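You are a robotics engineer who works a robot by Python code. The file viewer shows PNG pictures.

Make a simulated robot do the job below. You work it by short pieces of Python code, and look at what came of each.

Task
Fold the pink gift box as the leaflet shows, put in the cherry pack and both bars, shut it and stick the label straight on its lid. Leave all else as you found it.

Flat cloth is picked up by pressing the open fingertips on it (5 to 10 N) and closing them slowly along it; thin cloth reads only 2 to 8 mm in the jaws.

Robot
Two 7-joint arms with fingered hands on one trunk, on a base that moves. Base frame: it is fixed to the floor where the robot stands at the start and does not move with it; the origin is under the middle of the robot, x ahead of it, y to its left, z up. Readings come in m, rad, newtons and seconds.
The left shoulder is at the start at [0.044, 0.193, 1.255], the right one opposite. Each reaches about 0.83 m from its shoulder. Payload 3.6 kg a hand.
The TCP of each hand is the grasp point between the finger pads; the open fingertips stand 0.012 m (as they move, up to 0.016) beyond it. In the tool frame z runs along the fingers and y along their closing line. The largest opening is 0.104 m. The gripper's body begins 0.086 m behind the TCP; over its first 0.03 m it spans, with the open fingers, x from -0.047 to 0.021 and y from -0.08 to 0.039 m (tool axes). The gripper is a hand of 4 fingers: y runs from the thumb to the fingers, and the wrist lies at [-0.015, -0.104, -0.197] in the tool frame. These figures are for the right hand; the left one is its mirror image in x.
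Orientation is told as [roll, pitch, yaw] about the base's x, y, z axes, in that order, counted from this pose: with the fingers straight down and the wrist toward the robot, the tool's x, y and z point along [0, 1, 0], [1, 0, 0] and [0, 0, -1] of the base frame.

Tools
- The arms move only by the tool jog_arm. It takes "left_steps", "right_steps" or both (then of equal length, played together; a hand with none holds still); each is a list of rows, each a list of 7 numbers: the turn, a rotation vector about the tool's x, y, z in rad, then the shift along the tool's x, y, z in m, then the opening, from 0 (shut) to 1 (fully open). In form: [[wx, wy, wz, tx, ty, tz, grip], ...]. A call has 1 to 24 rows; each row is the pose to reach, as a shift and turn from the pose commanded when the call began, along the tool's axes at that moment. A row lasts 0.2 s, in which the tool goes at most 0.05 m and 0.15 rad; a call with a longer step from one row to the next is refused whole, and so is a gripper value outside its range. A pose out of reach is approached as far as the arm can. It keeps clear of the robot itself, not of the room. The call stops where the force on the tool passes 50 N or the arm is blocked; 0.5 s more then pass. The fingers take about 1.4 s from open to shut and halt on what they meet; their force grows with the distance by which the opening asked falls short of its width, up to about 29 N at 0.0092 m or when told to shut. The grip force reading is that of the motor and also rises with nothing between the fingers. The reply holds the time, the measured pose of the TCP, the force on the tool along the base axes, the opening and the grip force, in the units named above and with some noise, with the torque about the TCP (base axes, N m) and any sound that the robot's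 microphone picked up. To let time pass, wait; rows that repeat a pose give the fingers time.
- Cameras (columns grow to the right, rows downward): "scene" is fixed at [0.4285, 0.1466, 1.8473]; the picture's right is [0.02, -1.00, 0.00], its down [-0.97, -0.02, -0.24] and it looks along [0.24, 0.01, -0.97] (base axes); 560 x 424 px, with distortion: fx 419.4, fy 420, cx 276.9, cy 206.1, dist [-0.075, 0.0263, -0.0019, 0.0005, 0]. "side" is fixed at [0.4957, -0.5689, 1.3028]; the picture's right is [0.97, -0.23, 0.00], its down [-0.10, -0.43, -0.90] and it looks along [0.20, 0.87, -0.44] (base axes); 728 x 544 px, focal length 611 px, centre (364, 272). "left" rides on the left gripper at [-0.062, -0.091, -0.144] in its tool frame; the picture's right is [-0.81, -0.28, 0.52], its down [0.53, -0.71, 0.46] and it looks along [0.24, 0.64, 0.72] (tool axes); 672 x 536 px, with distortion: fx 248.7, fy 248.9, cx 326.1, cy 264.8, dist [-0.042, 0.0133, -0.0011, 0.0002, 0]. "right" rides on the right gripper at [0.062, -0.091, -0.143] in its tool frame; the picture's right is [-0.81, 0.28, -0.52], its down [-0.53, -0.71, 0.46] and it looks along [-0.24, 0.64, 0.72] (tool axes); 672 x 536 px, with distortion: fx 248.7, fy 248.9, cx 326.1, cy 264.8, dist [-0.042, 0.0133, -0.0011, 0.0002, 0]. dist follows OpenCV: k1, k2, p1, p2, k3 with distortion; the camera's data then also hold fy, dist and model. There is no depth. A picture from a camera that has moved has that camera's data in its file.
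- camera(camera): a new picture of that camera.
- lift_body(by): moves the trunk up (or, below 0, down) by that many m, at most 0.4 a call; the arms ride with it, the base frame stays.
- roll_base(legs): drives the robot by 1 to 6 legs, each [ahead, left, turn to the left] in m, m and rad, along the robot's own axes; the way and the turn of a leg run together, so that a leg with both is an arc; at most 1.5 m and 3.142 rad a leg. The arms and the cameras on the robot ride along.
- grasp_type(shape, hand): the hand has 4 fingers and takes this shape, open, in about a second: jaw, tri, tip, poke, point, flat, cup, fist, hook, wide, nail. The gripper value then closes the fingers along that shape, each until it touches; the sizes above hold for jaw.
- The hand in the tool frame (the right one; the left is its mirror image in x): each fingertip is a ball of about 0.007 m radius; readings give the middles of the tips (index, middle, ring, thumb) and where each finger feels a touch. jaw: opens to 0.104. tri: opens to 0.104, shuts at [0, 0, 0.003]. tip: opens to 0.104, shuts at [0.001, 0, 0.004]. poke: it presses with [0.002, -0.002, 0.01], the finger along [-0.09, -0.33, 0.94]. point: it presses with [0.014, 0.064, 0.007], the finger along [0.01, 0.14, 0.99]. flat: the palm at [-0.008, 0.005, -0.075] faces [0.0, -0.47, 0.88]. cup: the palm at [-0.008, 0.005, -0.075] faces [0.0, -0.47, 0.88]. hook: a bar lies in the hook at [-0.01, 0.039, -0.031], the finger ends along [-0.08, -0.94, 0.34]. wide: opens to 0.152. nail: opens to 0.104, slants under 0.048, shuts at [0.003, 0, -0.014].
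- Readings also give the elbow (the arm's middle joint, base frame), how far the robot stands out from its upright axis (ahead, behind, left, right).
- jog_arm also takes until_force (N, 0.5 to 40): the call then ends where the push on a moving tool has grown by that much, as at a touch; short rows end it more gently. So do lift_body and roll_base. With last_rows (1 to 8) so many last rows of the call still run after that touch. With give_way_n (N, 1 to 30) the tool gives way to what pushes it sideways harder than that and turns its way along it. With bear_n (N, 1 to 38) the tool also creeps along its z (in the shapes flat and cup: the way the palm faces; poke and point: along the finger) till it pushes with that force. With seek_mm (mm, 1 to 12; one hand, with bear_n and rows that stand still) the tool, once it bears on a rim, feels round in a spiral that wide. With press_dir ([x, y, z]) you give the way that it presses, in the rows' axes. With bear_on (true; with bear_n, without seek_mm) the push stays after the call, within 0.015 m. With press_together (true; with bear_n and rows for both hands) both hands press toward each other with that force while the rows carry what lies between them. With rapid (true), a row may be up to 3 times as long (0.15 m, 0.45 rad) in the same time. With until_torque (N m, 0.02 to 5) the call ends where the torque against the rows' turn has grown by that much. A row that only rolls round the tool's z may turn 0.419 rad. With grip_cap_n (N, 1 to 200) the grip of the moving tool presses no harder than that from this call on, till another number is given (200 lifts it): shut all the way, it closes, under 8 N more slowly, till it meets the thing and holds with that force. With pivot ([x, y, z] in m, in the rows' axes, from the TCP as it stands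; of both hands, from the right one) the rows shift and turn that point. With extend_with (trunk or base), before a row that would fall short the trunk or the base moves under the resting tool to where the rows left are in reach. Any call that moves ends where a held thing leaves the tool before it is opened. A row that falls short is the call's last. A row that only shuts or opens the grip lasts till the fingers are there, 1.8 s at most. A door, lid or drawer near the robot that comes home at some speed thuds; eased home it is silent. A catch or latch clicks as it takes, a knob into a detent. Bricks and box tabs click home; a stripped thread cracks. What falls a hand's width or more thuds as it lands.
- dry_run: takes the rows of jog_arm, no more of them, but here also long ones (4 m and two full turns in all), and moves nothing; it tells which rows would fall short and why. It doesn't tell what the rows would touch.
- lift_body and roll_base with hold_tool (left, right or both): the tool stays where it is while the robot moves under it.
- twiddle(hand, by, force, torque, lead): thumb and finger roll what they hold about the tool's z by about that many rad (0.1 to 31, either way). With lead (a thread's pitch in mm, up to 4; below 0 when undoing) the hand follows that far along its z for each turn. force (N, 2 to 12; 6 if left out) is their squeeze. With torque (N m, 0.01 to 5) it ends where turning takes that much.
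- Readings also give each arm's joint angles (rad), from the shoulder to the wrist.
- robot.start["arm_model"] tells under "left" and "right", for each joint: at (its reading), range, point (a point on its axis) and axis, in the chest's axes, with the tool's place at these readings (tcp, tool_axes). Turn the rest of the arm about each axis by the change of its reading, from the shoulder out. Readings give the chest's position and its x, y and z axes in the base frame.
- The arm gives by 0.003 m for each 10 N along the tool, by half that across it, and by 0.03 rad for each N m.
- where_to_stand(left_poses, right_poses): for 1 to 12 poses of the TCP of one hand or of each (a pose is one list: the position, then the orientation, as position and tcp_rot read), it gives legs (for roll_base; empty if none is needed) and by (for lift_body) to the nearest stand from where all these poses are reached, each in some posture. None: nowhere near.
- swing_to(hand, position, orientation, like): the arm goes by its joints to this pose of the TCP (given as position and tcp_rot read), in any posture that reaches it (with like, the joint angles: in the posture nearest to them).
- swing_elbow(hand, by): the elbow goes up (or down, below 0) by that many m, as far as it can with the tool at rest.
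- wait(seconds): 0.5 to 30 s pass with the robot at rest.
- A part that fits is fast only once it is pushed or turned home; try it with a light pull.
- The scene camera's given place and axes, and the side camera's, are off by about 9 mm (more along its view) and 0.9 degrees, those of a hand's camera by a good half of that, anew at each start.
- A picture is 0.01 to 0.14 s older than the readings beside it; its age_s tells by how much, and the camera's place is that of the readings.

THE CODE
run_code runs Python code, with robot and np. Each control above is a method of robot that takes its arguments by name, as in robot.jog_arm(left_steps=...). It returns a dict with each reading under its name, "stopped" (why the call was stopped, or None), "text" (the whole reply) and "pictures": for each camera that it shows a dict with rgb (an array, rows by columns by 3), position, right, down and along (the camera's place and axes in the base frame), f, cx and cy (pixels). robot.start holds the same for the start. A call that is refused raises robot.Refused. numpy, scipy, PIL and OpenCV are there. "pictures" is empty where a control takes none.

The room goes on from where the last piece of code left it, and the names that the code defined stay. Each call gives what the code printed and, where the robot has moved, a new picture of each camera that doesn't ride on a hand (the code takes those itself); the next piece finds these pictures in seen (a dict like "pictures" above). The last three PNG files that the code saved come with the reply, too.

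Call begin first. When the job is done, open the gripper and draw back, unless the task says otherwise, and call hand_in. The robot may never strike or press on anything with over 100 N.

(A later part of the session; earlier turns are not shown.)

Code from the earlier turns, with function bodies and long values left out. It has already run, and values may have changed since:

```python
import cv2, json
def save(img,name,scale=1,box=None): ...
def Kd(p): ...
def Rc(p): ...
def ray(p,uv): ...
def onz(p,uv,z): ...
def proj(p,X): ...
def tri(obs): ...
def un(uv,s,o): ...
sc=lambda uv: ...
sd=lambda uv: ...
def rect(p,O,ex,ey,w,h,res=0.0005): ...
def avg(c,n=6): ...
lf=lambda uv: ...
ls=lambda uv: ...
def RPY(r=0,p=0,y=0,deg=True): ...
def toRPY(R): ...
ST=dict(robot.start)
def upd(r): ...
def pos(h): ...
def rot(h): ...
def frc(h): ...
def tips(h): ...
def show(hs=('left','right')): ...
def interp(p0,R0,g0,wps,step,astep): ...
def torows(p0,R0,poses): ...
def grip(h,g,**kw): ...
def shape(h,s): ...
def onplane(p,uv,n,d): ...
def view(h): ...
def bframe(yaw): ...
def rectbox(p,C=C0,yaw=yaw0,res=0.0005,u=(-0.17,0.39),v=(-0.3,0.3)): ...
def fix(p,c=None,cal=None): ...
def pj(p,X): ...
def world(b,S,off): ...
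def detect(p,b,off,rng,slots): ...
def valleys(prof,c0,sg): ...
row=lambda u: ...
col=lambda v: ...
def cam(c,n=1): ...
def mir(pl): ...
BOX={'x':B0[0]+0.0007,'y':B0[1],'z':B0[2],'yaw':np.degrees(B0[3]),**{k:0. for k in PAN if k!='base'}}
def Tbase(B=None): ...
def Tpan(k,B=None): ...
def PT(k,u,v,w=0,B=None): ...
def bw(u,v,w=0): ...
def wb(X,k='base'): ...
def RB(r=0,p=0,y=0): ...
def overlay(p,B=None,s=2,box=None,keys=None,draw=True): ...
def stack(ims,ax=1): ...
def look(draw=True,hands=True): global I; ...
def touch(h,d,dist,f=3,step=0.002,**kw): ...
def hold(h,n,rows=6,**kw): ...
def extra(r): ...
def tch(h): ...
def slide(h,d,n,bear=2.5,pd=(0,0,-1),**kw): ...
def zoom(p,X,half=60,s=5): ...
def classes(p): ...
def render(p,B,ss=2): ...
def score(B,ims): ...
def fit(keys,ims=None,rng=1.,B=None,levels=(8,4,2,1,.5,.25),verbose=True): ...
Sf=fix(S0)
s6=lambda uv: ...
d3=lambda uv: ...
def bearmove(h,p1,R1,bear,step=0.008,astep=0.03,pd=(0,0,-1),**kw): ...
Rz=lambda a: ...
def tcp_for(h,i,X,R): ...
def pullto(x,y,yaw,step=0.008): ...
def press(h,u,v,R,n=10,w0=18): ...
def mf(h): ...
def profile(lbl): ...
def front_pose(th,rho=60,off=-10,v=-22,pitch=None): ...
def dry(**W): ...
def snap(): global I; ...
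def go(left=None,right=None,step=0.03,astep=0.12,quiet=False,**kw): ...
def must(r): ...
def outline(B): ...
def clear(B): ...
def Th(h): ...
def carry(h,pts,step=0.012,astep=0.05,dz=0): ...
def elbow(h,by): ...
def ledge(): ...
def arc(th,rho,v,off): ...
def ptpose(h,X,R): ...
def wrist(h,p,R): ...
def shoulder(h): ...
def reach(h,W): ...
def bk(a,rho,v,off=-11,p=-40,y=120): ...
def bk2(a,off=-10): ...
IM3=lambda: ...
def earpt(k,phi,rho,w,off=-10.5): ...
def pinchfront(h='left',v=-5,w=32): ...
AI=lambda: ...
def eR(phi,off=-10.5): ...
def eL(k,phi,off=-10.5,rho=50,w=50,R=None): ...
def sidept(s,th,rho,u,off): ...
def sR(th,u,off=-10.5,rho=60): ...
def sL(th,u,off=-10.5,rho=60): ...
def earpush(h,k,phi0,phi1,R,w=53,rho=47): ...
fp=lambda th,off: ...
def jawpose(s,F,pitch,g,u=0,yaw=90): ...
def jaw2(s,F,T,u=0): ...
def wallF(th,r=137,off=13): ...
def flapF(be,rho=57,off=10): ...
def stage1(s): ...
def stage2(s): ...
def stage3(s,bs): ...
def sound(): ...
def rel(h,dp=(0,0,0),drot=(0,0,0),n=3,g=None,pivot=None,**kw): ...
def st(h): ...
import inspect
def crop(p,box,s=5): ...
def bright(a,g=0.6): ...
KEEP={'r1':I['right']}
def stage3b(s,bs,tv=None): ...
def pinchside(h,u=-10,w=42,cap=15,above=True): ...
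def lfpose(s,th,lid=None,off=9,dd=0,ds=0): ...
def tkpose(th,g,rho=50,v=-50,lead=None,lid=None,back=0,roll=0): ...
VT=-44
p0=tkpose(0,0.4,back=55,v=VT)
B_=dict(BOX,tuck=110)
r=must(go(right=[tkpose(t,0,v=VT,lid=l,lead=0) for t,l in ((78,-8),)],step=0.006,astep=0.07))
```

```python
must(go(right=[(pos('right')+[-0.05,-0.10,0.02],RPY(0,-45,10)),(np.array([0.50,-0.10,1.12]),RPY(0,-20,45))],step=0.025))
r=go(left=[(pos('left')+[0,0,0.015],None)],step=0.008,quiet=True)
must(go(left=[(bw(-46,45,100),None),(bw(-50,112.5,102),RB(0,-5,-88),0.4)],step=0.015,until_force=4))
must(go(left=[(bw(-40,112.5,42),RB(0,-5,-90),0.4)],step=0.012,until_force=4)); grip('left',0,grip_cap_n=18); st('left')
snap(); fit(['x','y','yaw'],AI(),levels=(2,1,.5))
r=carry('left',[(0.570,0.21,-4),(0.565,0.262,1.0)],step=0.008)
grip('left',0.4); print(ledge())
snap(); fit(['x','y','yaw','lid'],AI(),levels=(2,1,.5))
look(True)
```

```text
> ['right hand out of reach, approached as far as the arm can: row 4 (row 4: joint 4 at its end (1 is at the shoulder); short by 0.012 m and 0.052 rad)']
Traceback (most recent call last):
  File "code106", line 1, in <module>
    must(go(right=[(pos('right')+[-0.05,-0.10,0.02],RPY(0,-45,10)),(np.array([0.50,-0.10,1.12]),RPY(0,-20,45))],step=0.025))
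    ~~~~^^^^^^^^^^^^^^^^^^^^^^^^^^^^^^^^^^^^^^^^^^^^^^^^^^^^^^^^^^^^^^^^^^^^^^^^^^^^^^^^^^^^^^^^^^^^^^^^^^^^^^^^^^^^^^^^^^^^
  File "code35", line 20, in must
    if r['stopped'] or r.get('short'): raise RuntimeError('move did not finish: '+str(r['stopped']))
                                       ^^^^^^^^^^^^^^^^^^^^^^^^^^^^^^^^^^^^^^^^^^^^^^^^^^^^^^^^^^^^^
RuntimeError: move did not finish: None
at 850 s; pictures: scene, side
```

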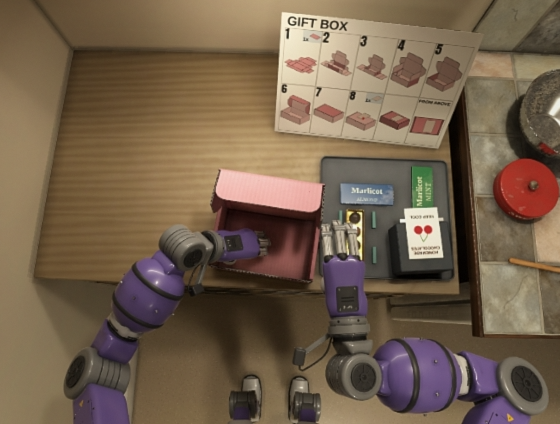

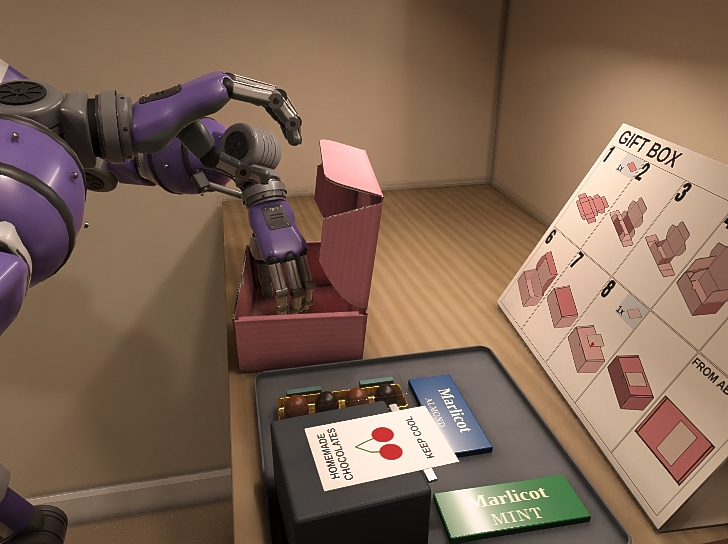

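```python
must(go(right=[(np.array([0.58,-0.08,1.12]),RPY(0,-20,40))],step=0.025))
r=go(left=[(pos('left')+[0,0,0.015],None)],step=0.008,quiet=True)
must(go(left=[(bw(-46,45,100),None),(bw(-50,112.5,102),RB(0,-5,-88),0.4)],step=0.015,until_force=4))
must(go(left=[(bw(-40,112.5,42),RB(0,-5,-90),0.4)],step=0.012,until_force=4)); grip('left',0,grip_cap_n=18); st('left')
snap(); fit(['x','y','yaw'],AI(),levels=(2,1,.5))
r=carry('left',[(0.570,0.21,-4),(0.565,0.262,1.0)],step=0.008)
grip('left',0.4); print(ledge())
snap(); fit(['x','y','yaw','lid'],AI(),levels=(2,1,.5))
look(True)
```

```text
left F [0.7 0.5 1.3] w 0.003 gf 17.6 [[105.3, 36.9], [104.8, 38.2], [104.0, 42.0], [125.3, 37.0]]
{'x': 0.5765, 'y': 0.1835, 'yaw': -8.0}
expected 0.5645 0.2603 0.9
{'x': 0.5665, 'y': 0.2633, 'yaw': -0.1}
0.629
{'x': 0.563, 'y': 0.2628, 'yaw': -0.7, 'lid': -3.0}
at 869 s; pictures: scene, side, a.png, b.png
```

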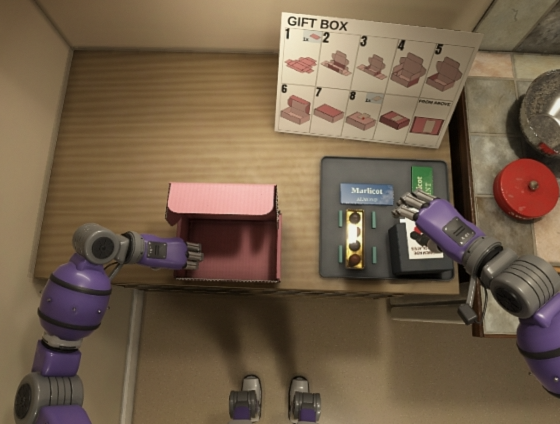

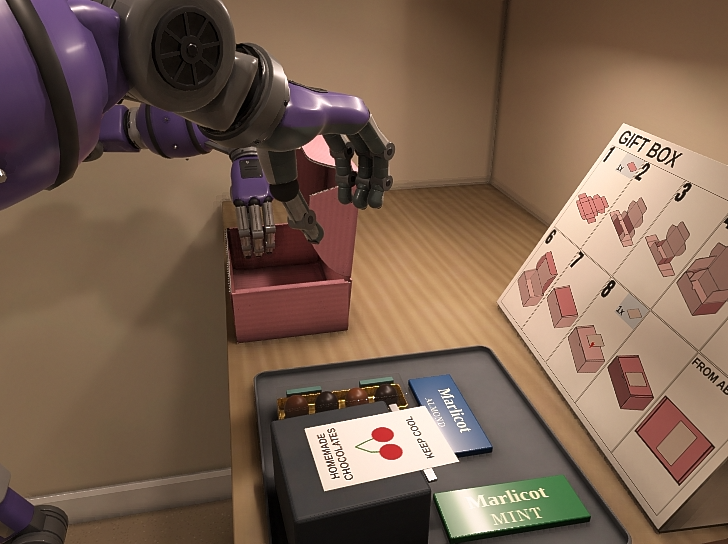

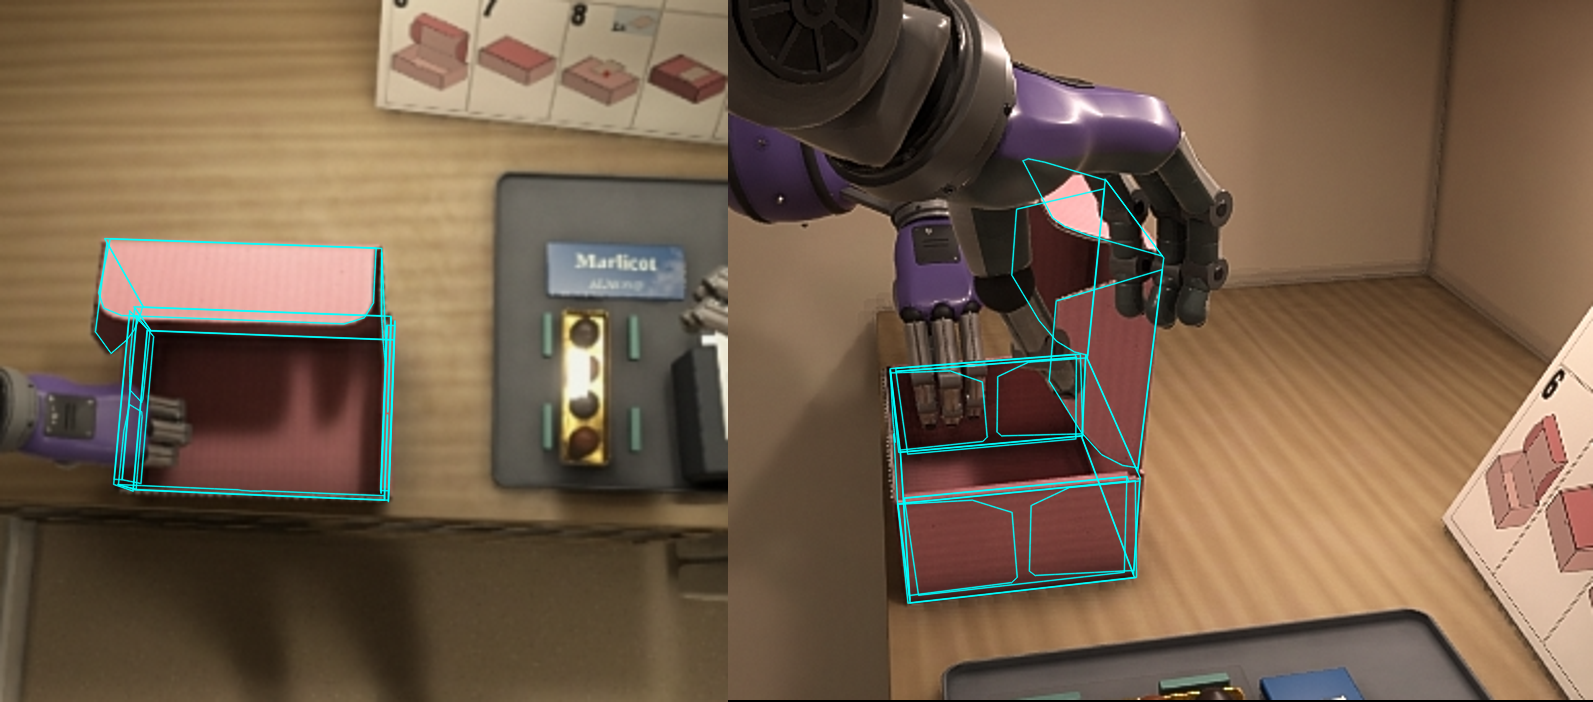

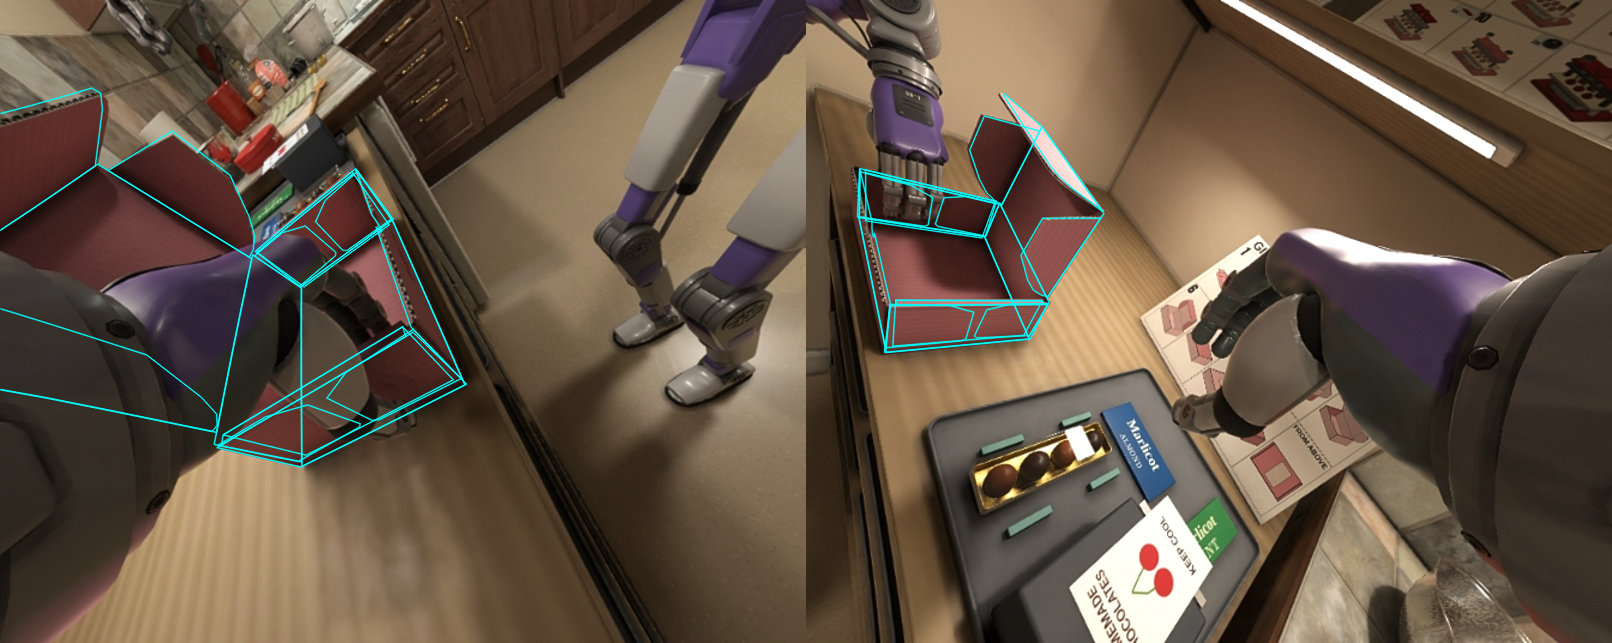

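```python
KEEP['r8']=I['right']
def gridcrop(p,box,s,g=0.75,step=20):
    a=bright(crop(p,box,s),g).copy()
    for x in range((box[0]//step+1)*step,box[2],step):
        X=int((x+.5-box[0])*s); cv2.line(a,(X,0),(X,8),(0,255,255),1); cv2.putText(a,str(x),(X-12,20),0,0.4,(0,255,255),1)
    for y in range((box[1]//step+1)*step,box[3],step):
        Y=int((y+.5-box[1])*s); cv2.line(a,(0,Y),(8,Y),(0,255,255),1); cv2.putText(a,str(y),(10,Y+4),0,0.4,(0,255,255),1)
    return a
save(gridcrop(KEEP['r3'],(50,265,310,425),6),'a.png')
save(gridcrop(KEEP['r5'],(165,350,405,490),6),'b.png')
save(gridcrop(KEEP['r6'],(170,315,370,430),7),'c.png')
```

```text
at 869 s; pictures: a.png, b.png, c.png
```

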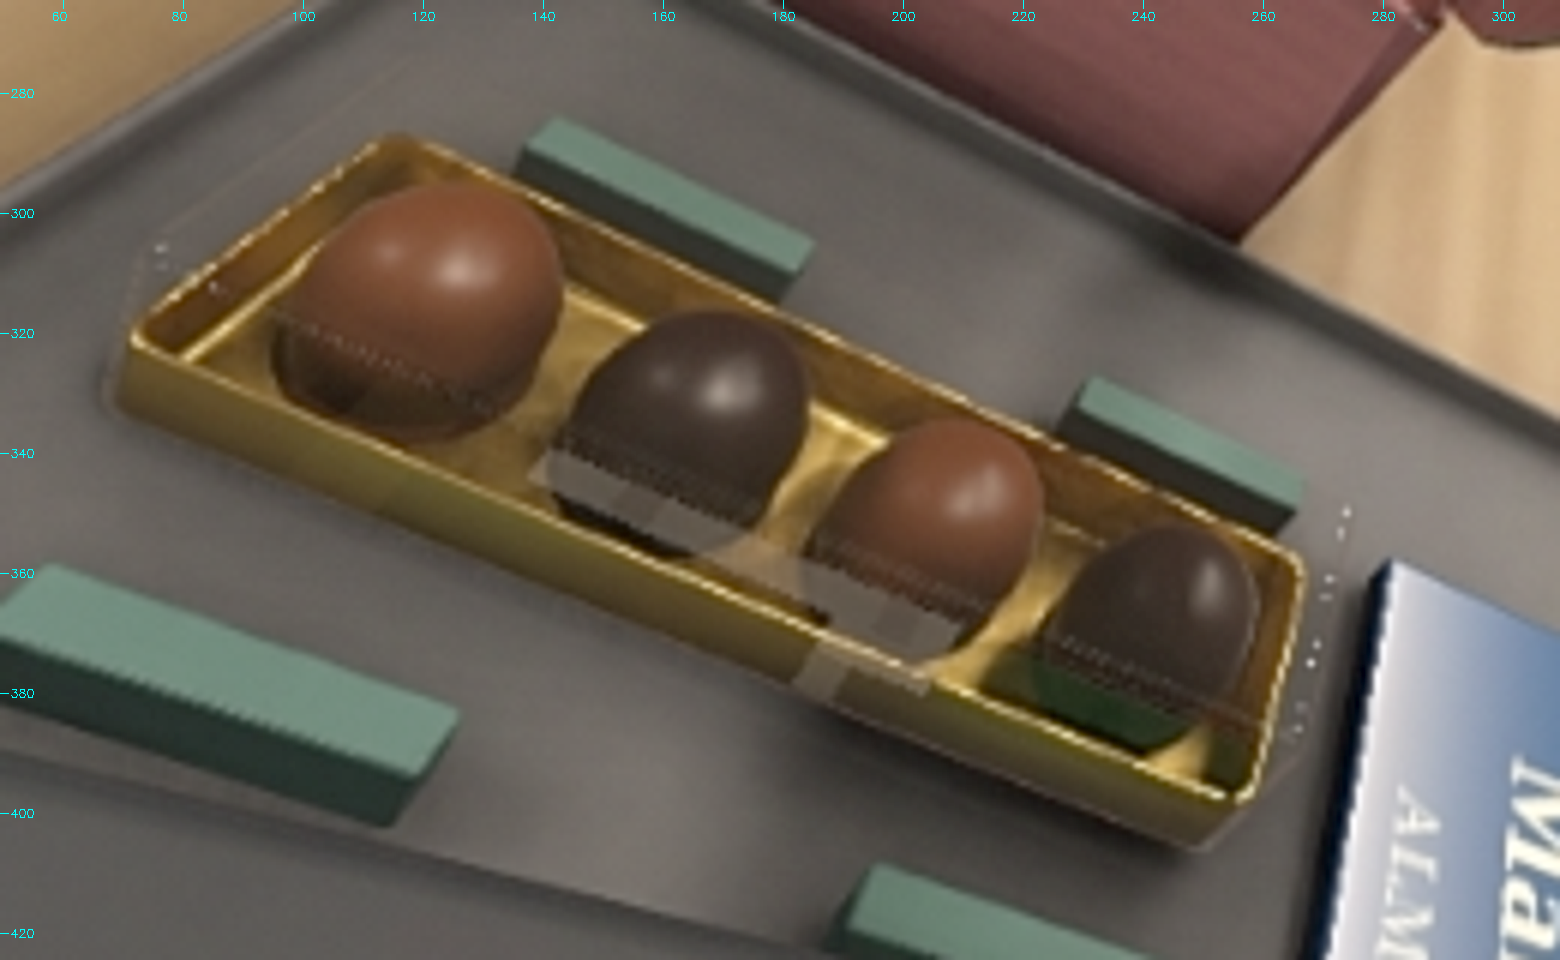

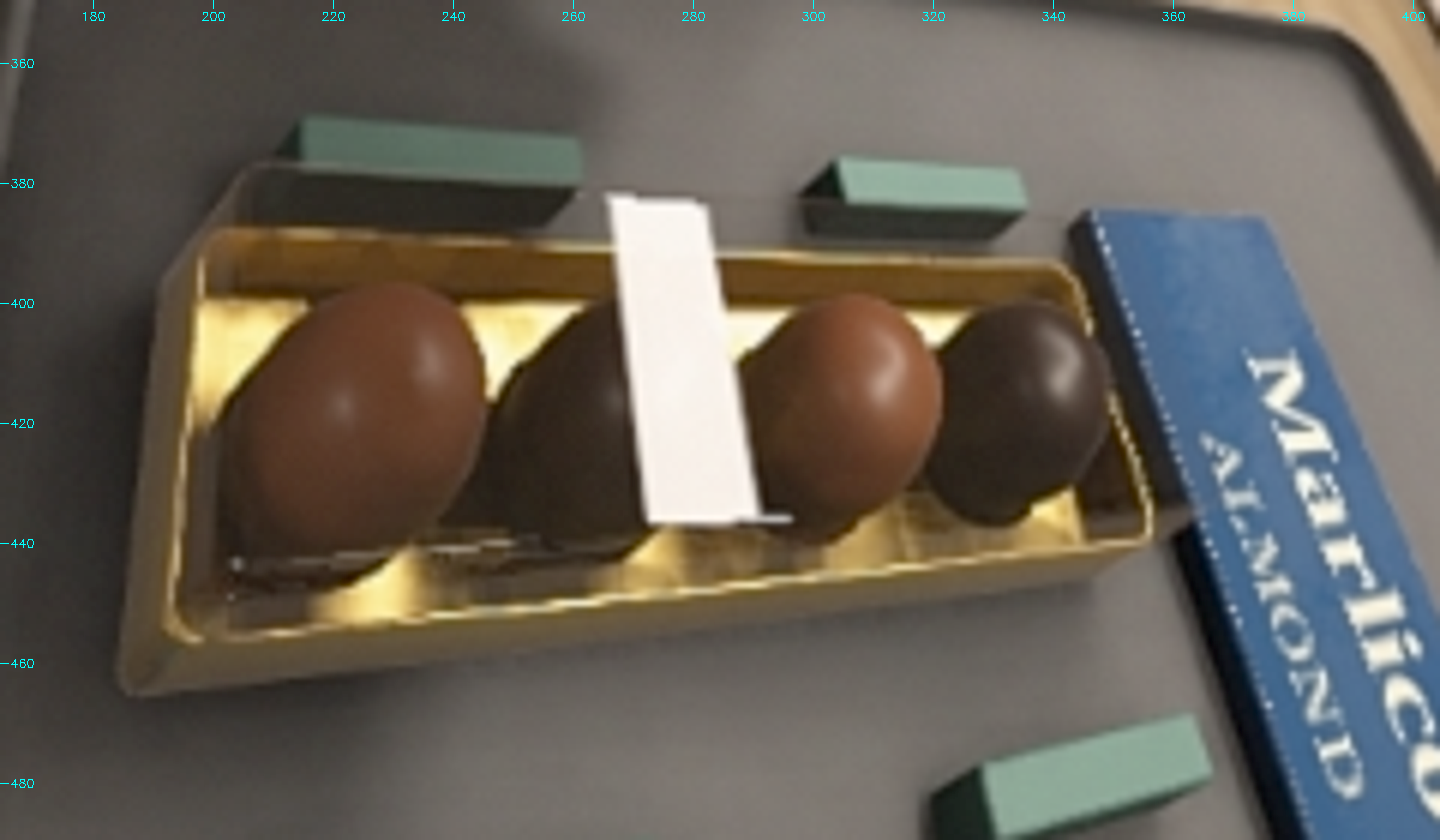

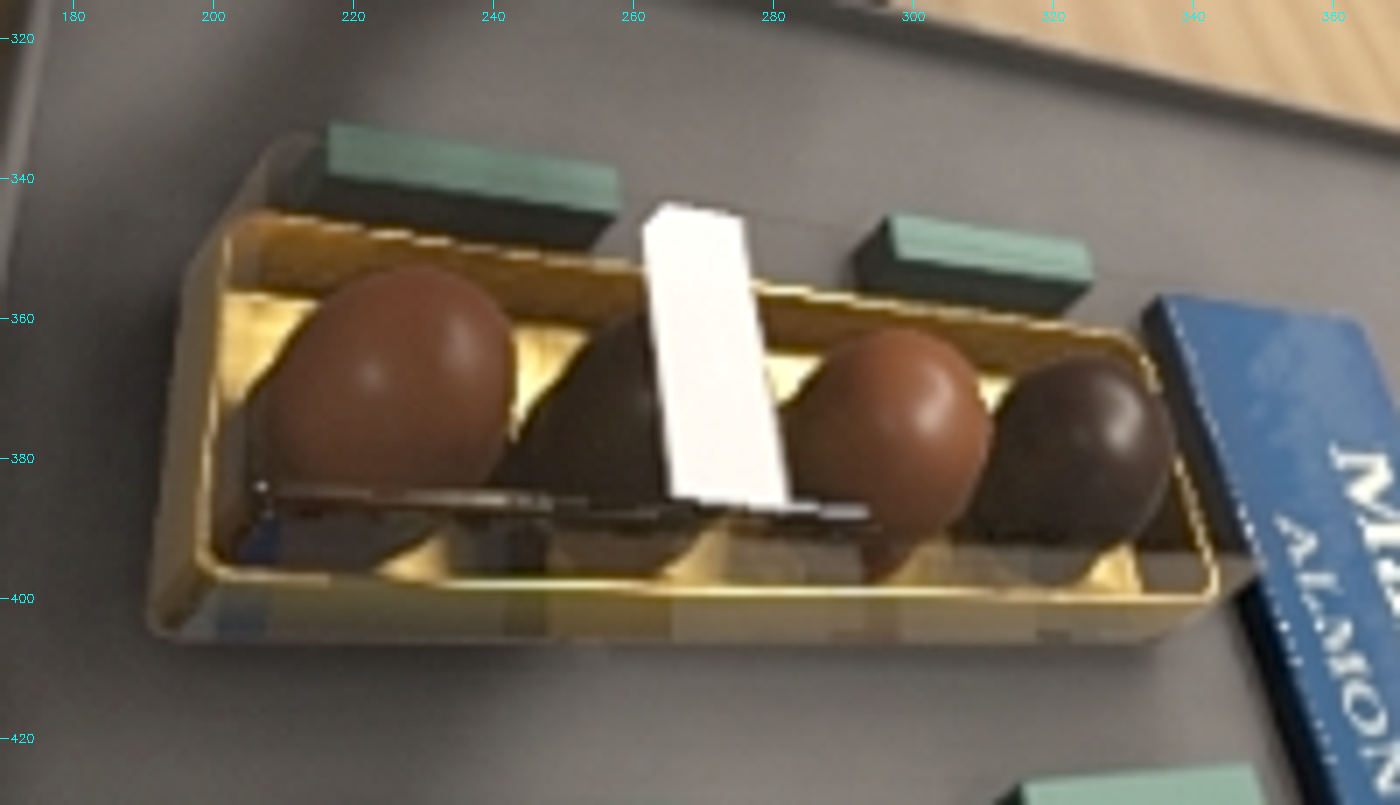

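```python
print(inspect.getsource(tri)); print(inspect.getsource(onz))
def px(o,s,x,y): return (o[0]+x/s-.5,o[1]+y/s-.5)
O={'r3':((50,265),6),'r5':((165,350),6),'r6':((170,315),7)}
P={'rimNL':{'r3':(395,130),'r5':(205,228),'r6':(230,208)},'rimNR':{'r3':(122,338),'r5':(172,645),'r6':(198,577)},
'rimFR':{'r3':(1250,808),'r5':(1165,540),'r6':(1225,598)},'rimFL':{'r3':(1308,560),'r5':(1068,262),'r6':(1138,335)},
'botNR':{'r3':(100,405),'r5':(115,700),'r6':(145,638)},'botFR':{'r3':(1205,852),'r5':(1090,580),'r6':(1150,642)},
'topNR':{'r3':(150,245),'r5':(228,565),'r6':(255,488)},'topFR':{'r3':(1295,740),'r5':(1205,505),'r6':(1265,550)},'topNL':{'r5':(248,160),'r6':(272,130)},
'barNL':{'r3':(1395,562),'r5':(1088,211),'r6':(1161,296)},'barNLb':{'r3':(1372,580),'r5':(1069,232),'r6':(1142,320)},
'blkNR':{'r3':(560,118),'r5':(303,116),'r6':(331,122)}}
def tri2(obs):
    A=np.zeros((3,3)); b=np.zeros(3); L=[]
    for p,uv in obs:
        d=np.array(ray(p,*uv)); d=d[-3:] if d.ndim==1 else d[-1]; d=d/np.linalg.norm(d); M=np.eye(3)-np.outer(d,d); A+=M; b+=M@p['position']; L.append((M,p['position']))
    X=np.linalg.solve(A,b); return X,[round(float(np.linalg.norm(M@(X-o))*1000),1) for M,o in L]
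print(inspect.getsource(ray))
for k,v in P.items():
    X,e=tri2([(KEEP[c],px(*O[c],*xy)) for c,xy in v.items()]); print(k,X.round(4),e)
```

```text
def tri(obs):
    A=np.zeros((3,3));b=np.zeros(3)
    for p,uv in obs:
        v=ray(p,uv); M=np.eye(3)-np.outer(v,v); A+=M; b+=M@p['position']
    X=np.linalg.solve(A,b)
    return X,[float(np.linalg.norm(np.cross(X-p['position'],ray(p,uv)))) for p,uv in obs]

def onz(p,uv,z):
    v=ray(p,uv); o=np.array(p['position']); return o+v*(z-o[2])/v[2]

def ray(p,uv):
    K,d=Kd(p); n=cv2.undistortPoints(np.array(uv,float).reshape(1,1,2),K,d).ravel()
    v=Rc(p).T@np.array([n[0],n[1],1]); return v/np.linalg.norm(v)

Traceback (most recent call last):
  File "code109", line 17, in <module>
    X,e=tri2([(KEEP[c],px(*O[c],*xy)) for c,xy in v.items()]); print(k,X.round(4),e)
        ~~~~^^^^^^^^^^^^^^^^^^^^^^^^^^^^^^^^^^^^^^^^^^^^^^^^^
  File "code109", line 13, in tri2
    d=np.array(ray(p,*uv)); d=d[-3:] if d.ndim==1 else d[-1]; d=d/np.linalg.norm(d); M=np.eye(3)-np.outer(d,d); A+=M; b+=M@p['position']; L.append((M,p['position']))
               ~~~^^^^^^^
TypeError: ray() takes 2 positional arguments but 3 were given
at 869 s; pictures: none, as the robot has not moved
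```

```python
for k,v in P.items():
    X,e=tri([(KEEP[c],px(*O[c],*xy)) for c,xy in v.items()]); print(k,X.round(4),np.round(np.array(e)*1000,1))
def topview(p,z,x1=0.80,y1=0.06,w=0.33,h=0.31,res=0.0004):
    a=bright(rect(p,[x1,y1,z],[0,-1,0],[-1,0,0],w,h,res),0.8).copy()
    for y in np.arange(np.floor(y1*50)/50,y1-w,-0.02):
        X=int(round((y1-y)/res)); cv2.line(a,(X,0),(X,8),(0,255,255),1); cv2.putText(a,'%d'%round(y*1000),(X-14,20),0,0.38,(0,255,255),1)
    for x in np.arange(np.floor(x1*50)/50,x1-h,-0.02):
        Y=int(round((x1-x)/res)); cv2.line(a,(0,Y),(8,Y),(0,255,255),1); cv2.putText(a,'%d'%round(x*1000),(10,Y+4),0,0.38,(0,255,255),1)
    return a
save(stack([topview(Sf,0.874),topview(KEEP['r8'],0.874)]),'a.png')
save(stack([topview(I['side'],0.874),topview(KEEP['r6'],0.874)]),'b.png')
```

```text
rimNL [ 0.5238 -0.0084  0.8782] [0.2 0.7 0.7]
rimNR [ 0.5231 -0.0501  0.8784] [0.3 0.7 0.5]
rimFR [ 0.663  -0.0534  0.8783] [0.5 1.  1. ]
rimFL [ 0.664  -0.0109  0.8774] [0.4 0.5 0.4]
botNR [ 0.5225 -0.0502  0.8655] [0.6 1.1 0.5]
botFR [ 0.6638 -0.0515  0.8607] [1.4 1.8 1.2]
topNR [ 0.5229 -0.0487  0.893 ] [0.1 0.4 0.4]
topFR [ 0.6617 -0.052   0.8902] [2.1 2.  1.2]
topNL [ 0.5207 -0.0127  0.8996] [0. 0.]
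barNL [0.6828 0.0032 0.8689] [0.7 0.8 0.8]
barNLb [0.681  0.0014 0.8645] [0.9 0.7 0.7]
blkNR [0.5362 0.0083 0.8753] [0.4 0.7 0.4]
at 869 s; pictures: a.png, b.png
```

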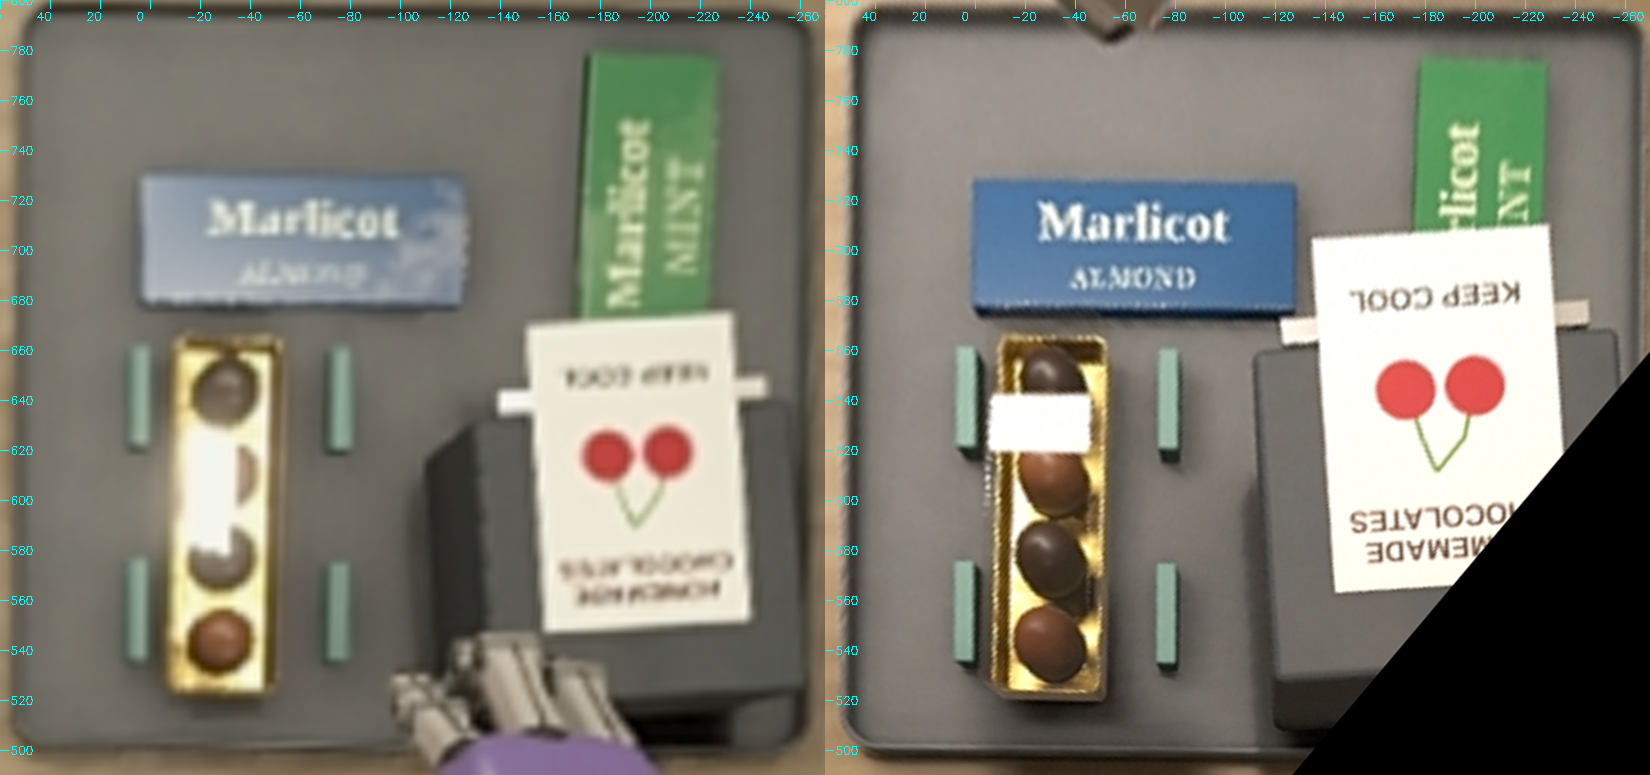

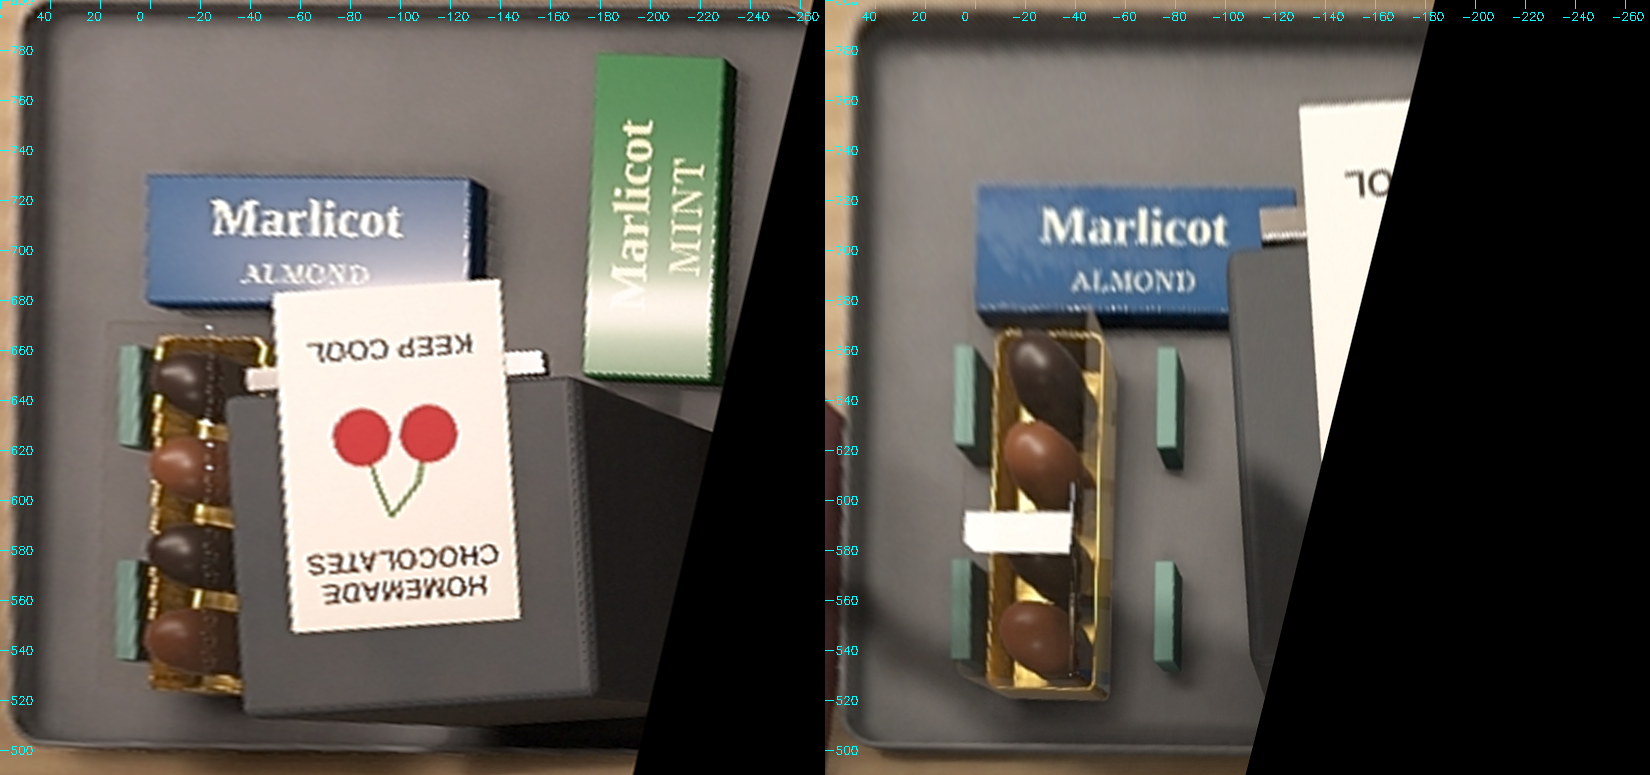

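```python
grip('left',0,grip_cap_n=15)
PACK=np.array([0.5935,-0.0305]); Rp=RPY(0,0,88.8)
must(go(right=[(np.array([0.596,-0.0305,1.02]),Rp)],step=0.025))
shape('right','tri'); grip('right',0.6); print(np.round(ST['right_fingertips'],4),ST['right_grip_width'])
must(go(right=[(np.array([0.596,-0.0305,0.925]),Rp)],step=0.02))
snap(); fit(['x','y','yaw'],AI(),levels=(2,1,.5))
def drawbox(im,p,c,L,Wd,yaw,z0,z1,s=1.2,box=(0,0),col=(255,255,0)):
    Rr=Rz(yaw)
    for z in (z0,z1):
        pl=np.array([np.array([c[0],c[1],z])+Rr@np.array([a*L/2,b*Wd/2,0]) for a,b in((1,1),(1,-1),(-1,-1),(-1,1),(1,1))])
        X=np.vstack([np.linspace(pl[i],pl[i+1],8) for i in range(4)]); uv=(pj(p,X)+.5-np.array(box[:2]))*s-.5
        cv2.polylines(im,[(uv*16).astype(np.int32)],False,col,1,cv2.LINE_AA,4)
    return im
I['right']=cam('right'); im=crop(I['right'],(150,180,560,536),2.6).copy(); save(drawbox(im,I['right'],PACK,0.143,0.044,-1.2,0.864,0.894,2.6,(150,180)),'a.png')
print(tips('right').round(4))
```

```text
[[ 0.0087  0.0387  0.0047]
 [-0.0091  0.0374  0.0038]
 [-0.0249 -0.0072 -0.0542]
 [-0.0001 -0.0392  0.0031]] 0.0604
{'x': 0.573, 'y': 0.2648, 'yaw': 3.8}
[[ 0.5884  0.008   0.9195]
 [ 0.6061  0.0064  0.9203]
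 [ 0.6212 -0.0383  0.9785]
 [ 0.5956 -0.07    0.9214]]
at 878 s; pictures: scene, side, a.png
```

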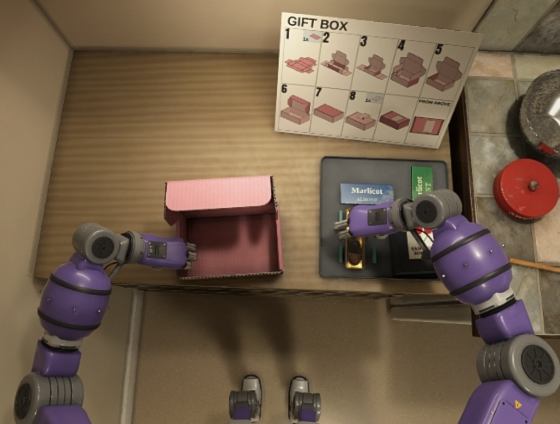

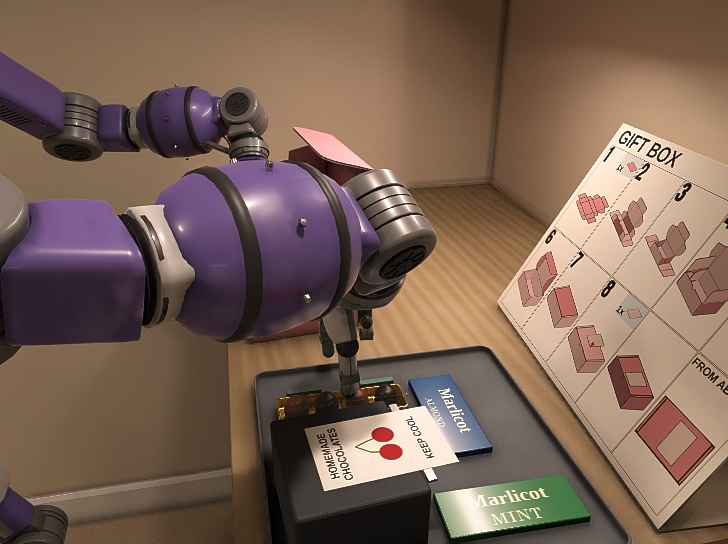

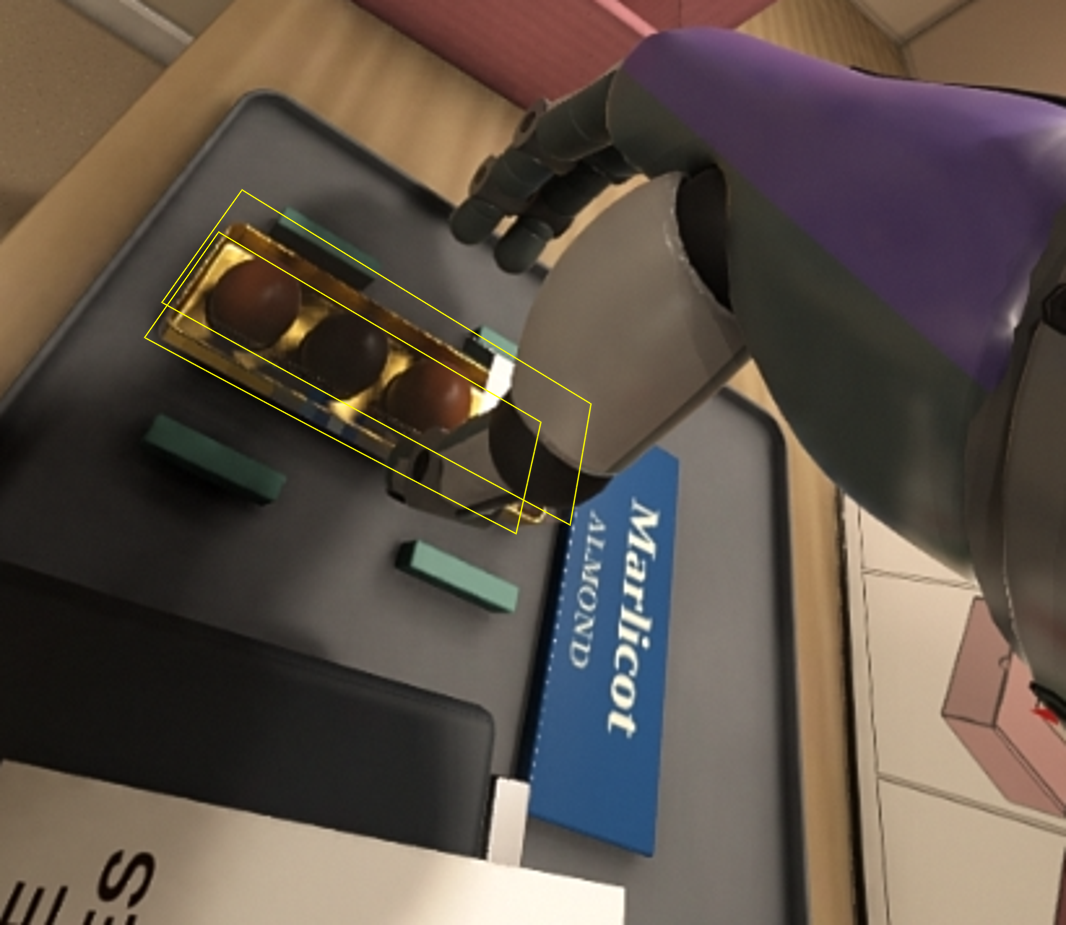

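```python
r=must(go(right=[(np.array([0.597,-0.031,0.8805]),Rp)],step=0.006,until_force=3)); f0=mf('right')
grip('right',0,grip_cap_n=12); print(ST['right_grip_width'],ST['right_grip_force'],tch('right'),frc('right'))
must(go(right=[(pos('right')+[0,0,0.025],None)],step=0.005)); print(f0,mf('right'),ST['right_grip_width'])
I['right']=cam('right'); im=crop(I['right'],(150,180,560,536),2.6).copy(); save(drawbox(im,I['right'],PACK,0.143,0.044,-1.2,0.889,0.919,2.6,(150,180)),'a.png')
```

```text
0.0373 12.5 ['right_touch: [[0.0083, 0.0206, 0.0043], [-0.0083, 0.02, 0.0042], -, [0.0001, -0.023, 0.003]]'] [ 0.  -0.1 -0.1]
[-0.17  0.1   0.27] [ 0.24 -0.02 -0.3 ] 0.0375
at 885 s; pictures: scene, side, a.png
```

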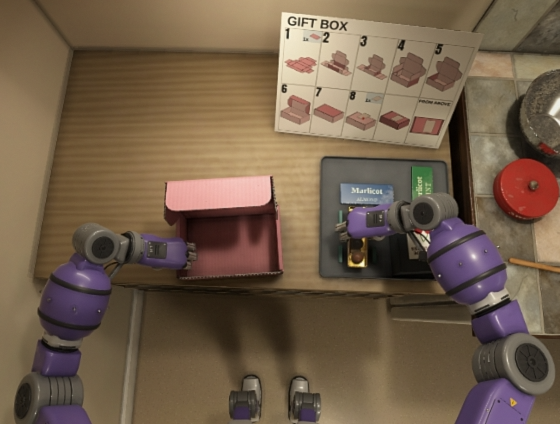

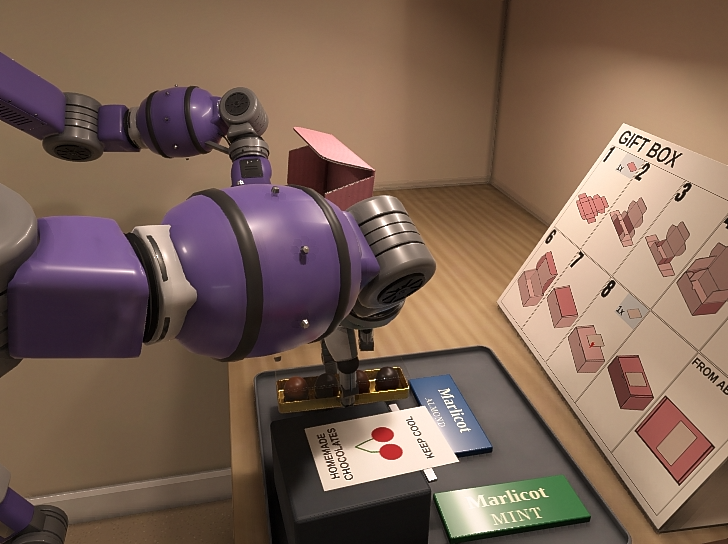

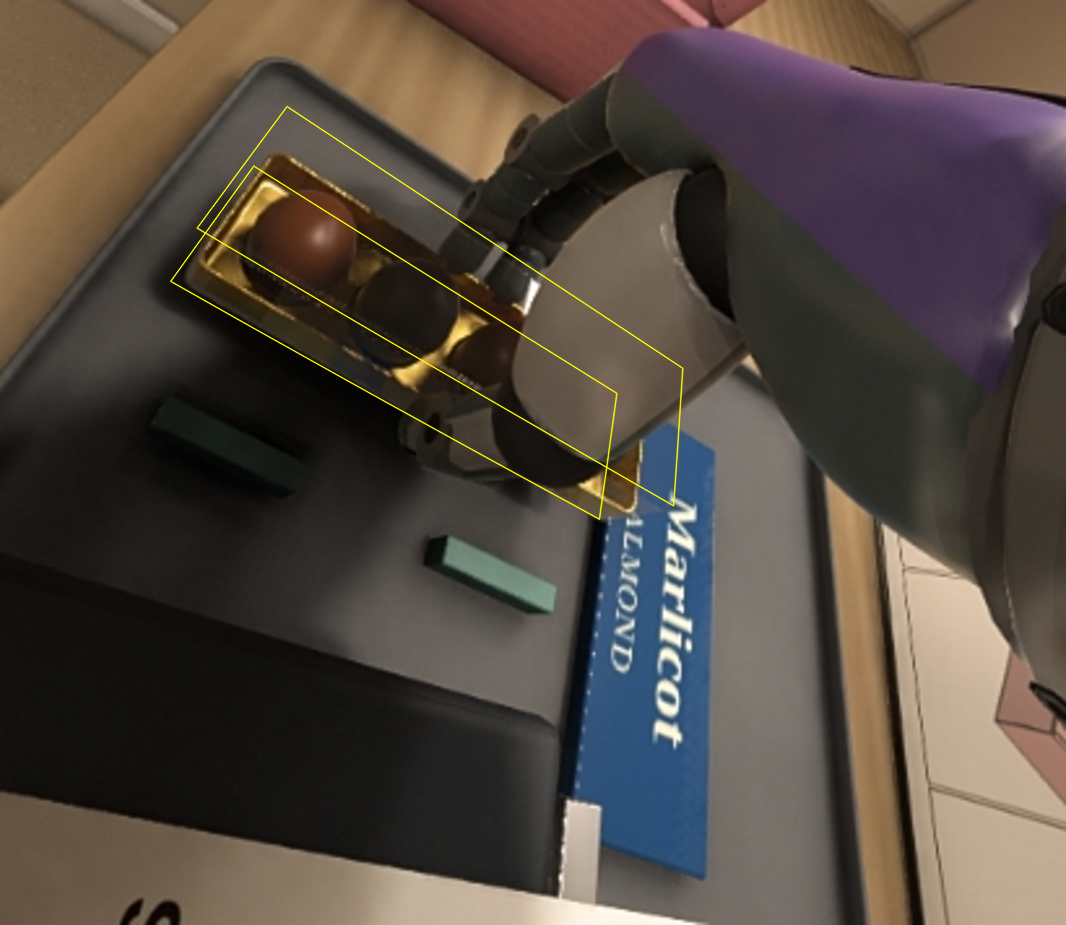

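```python
must(go(right=[(np.array([0.59,-0.03,0.99]),Rp)],step=0.015))
must(go(right=[(np.array([0.53,-0.01,0.99]),RPY(0,0,45)),(bw(-75,-200,118),RB(0,0,0))],step=0.015,astep=0.09))
snap(); fit(['x','y','yaw','lid'],AI(),levels=(2,1,.5))
look(True); KEEP['prof']=I['side']; KEEP['profpose']=(pos('right'),rot('right'))
p,R=KEEP['profpose']
a=bright(rect(I['side'],p+R@np.array([0.0,-0.13,-0.16]),R[:,1],R[:,2],0.24,0.2,0.00025),0.7).copy()
for y in range(-120,101,20): X=int((y+130)*4); cv2.line(a,(X,0),(X,800),(0,160,160),1); cv2.putText(a,str(y),(X+2,12),0,0.45,(0,255,255),1)
for z in range(-140,41,20): Y=int((z+160)*4); cv2.line(a,(0,Y),(960,Y),(0,160,160),1); cv2.putText(a,str(z),(2,Y-2),0,0.45,(0,255,255),1)
save(a,'c.png')
```

```text
{'x': 0.5735, 'y': 0.2638, 'yaw': 4.4, 'lid': -2.5}
at 890 s; pictures: scene, side, a.png, b.png, c.png
```

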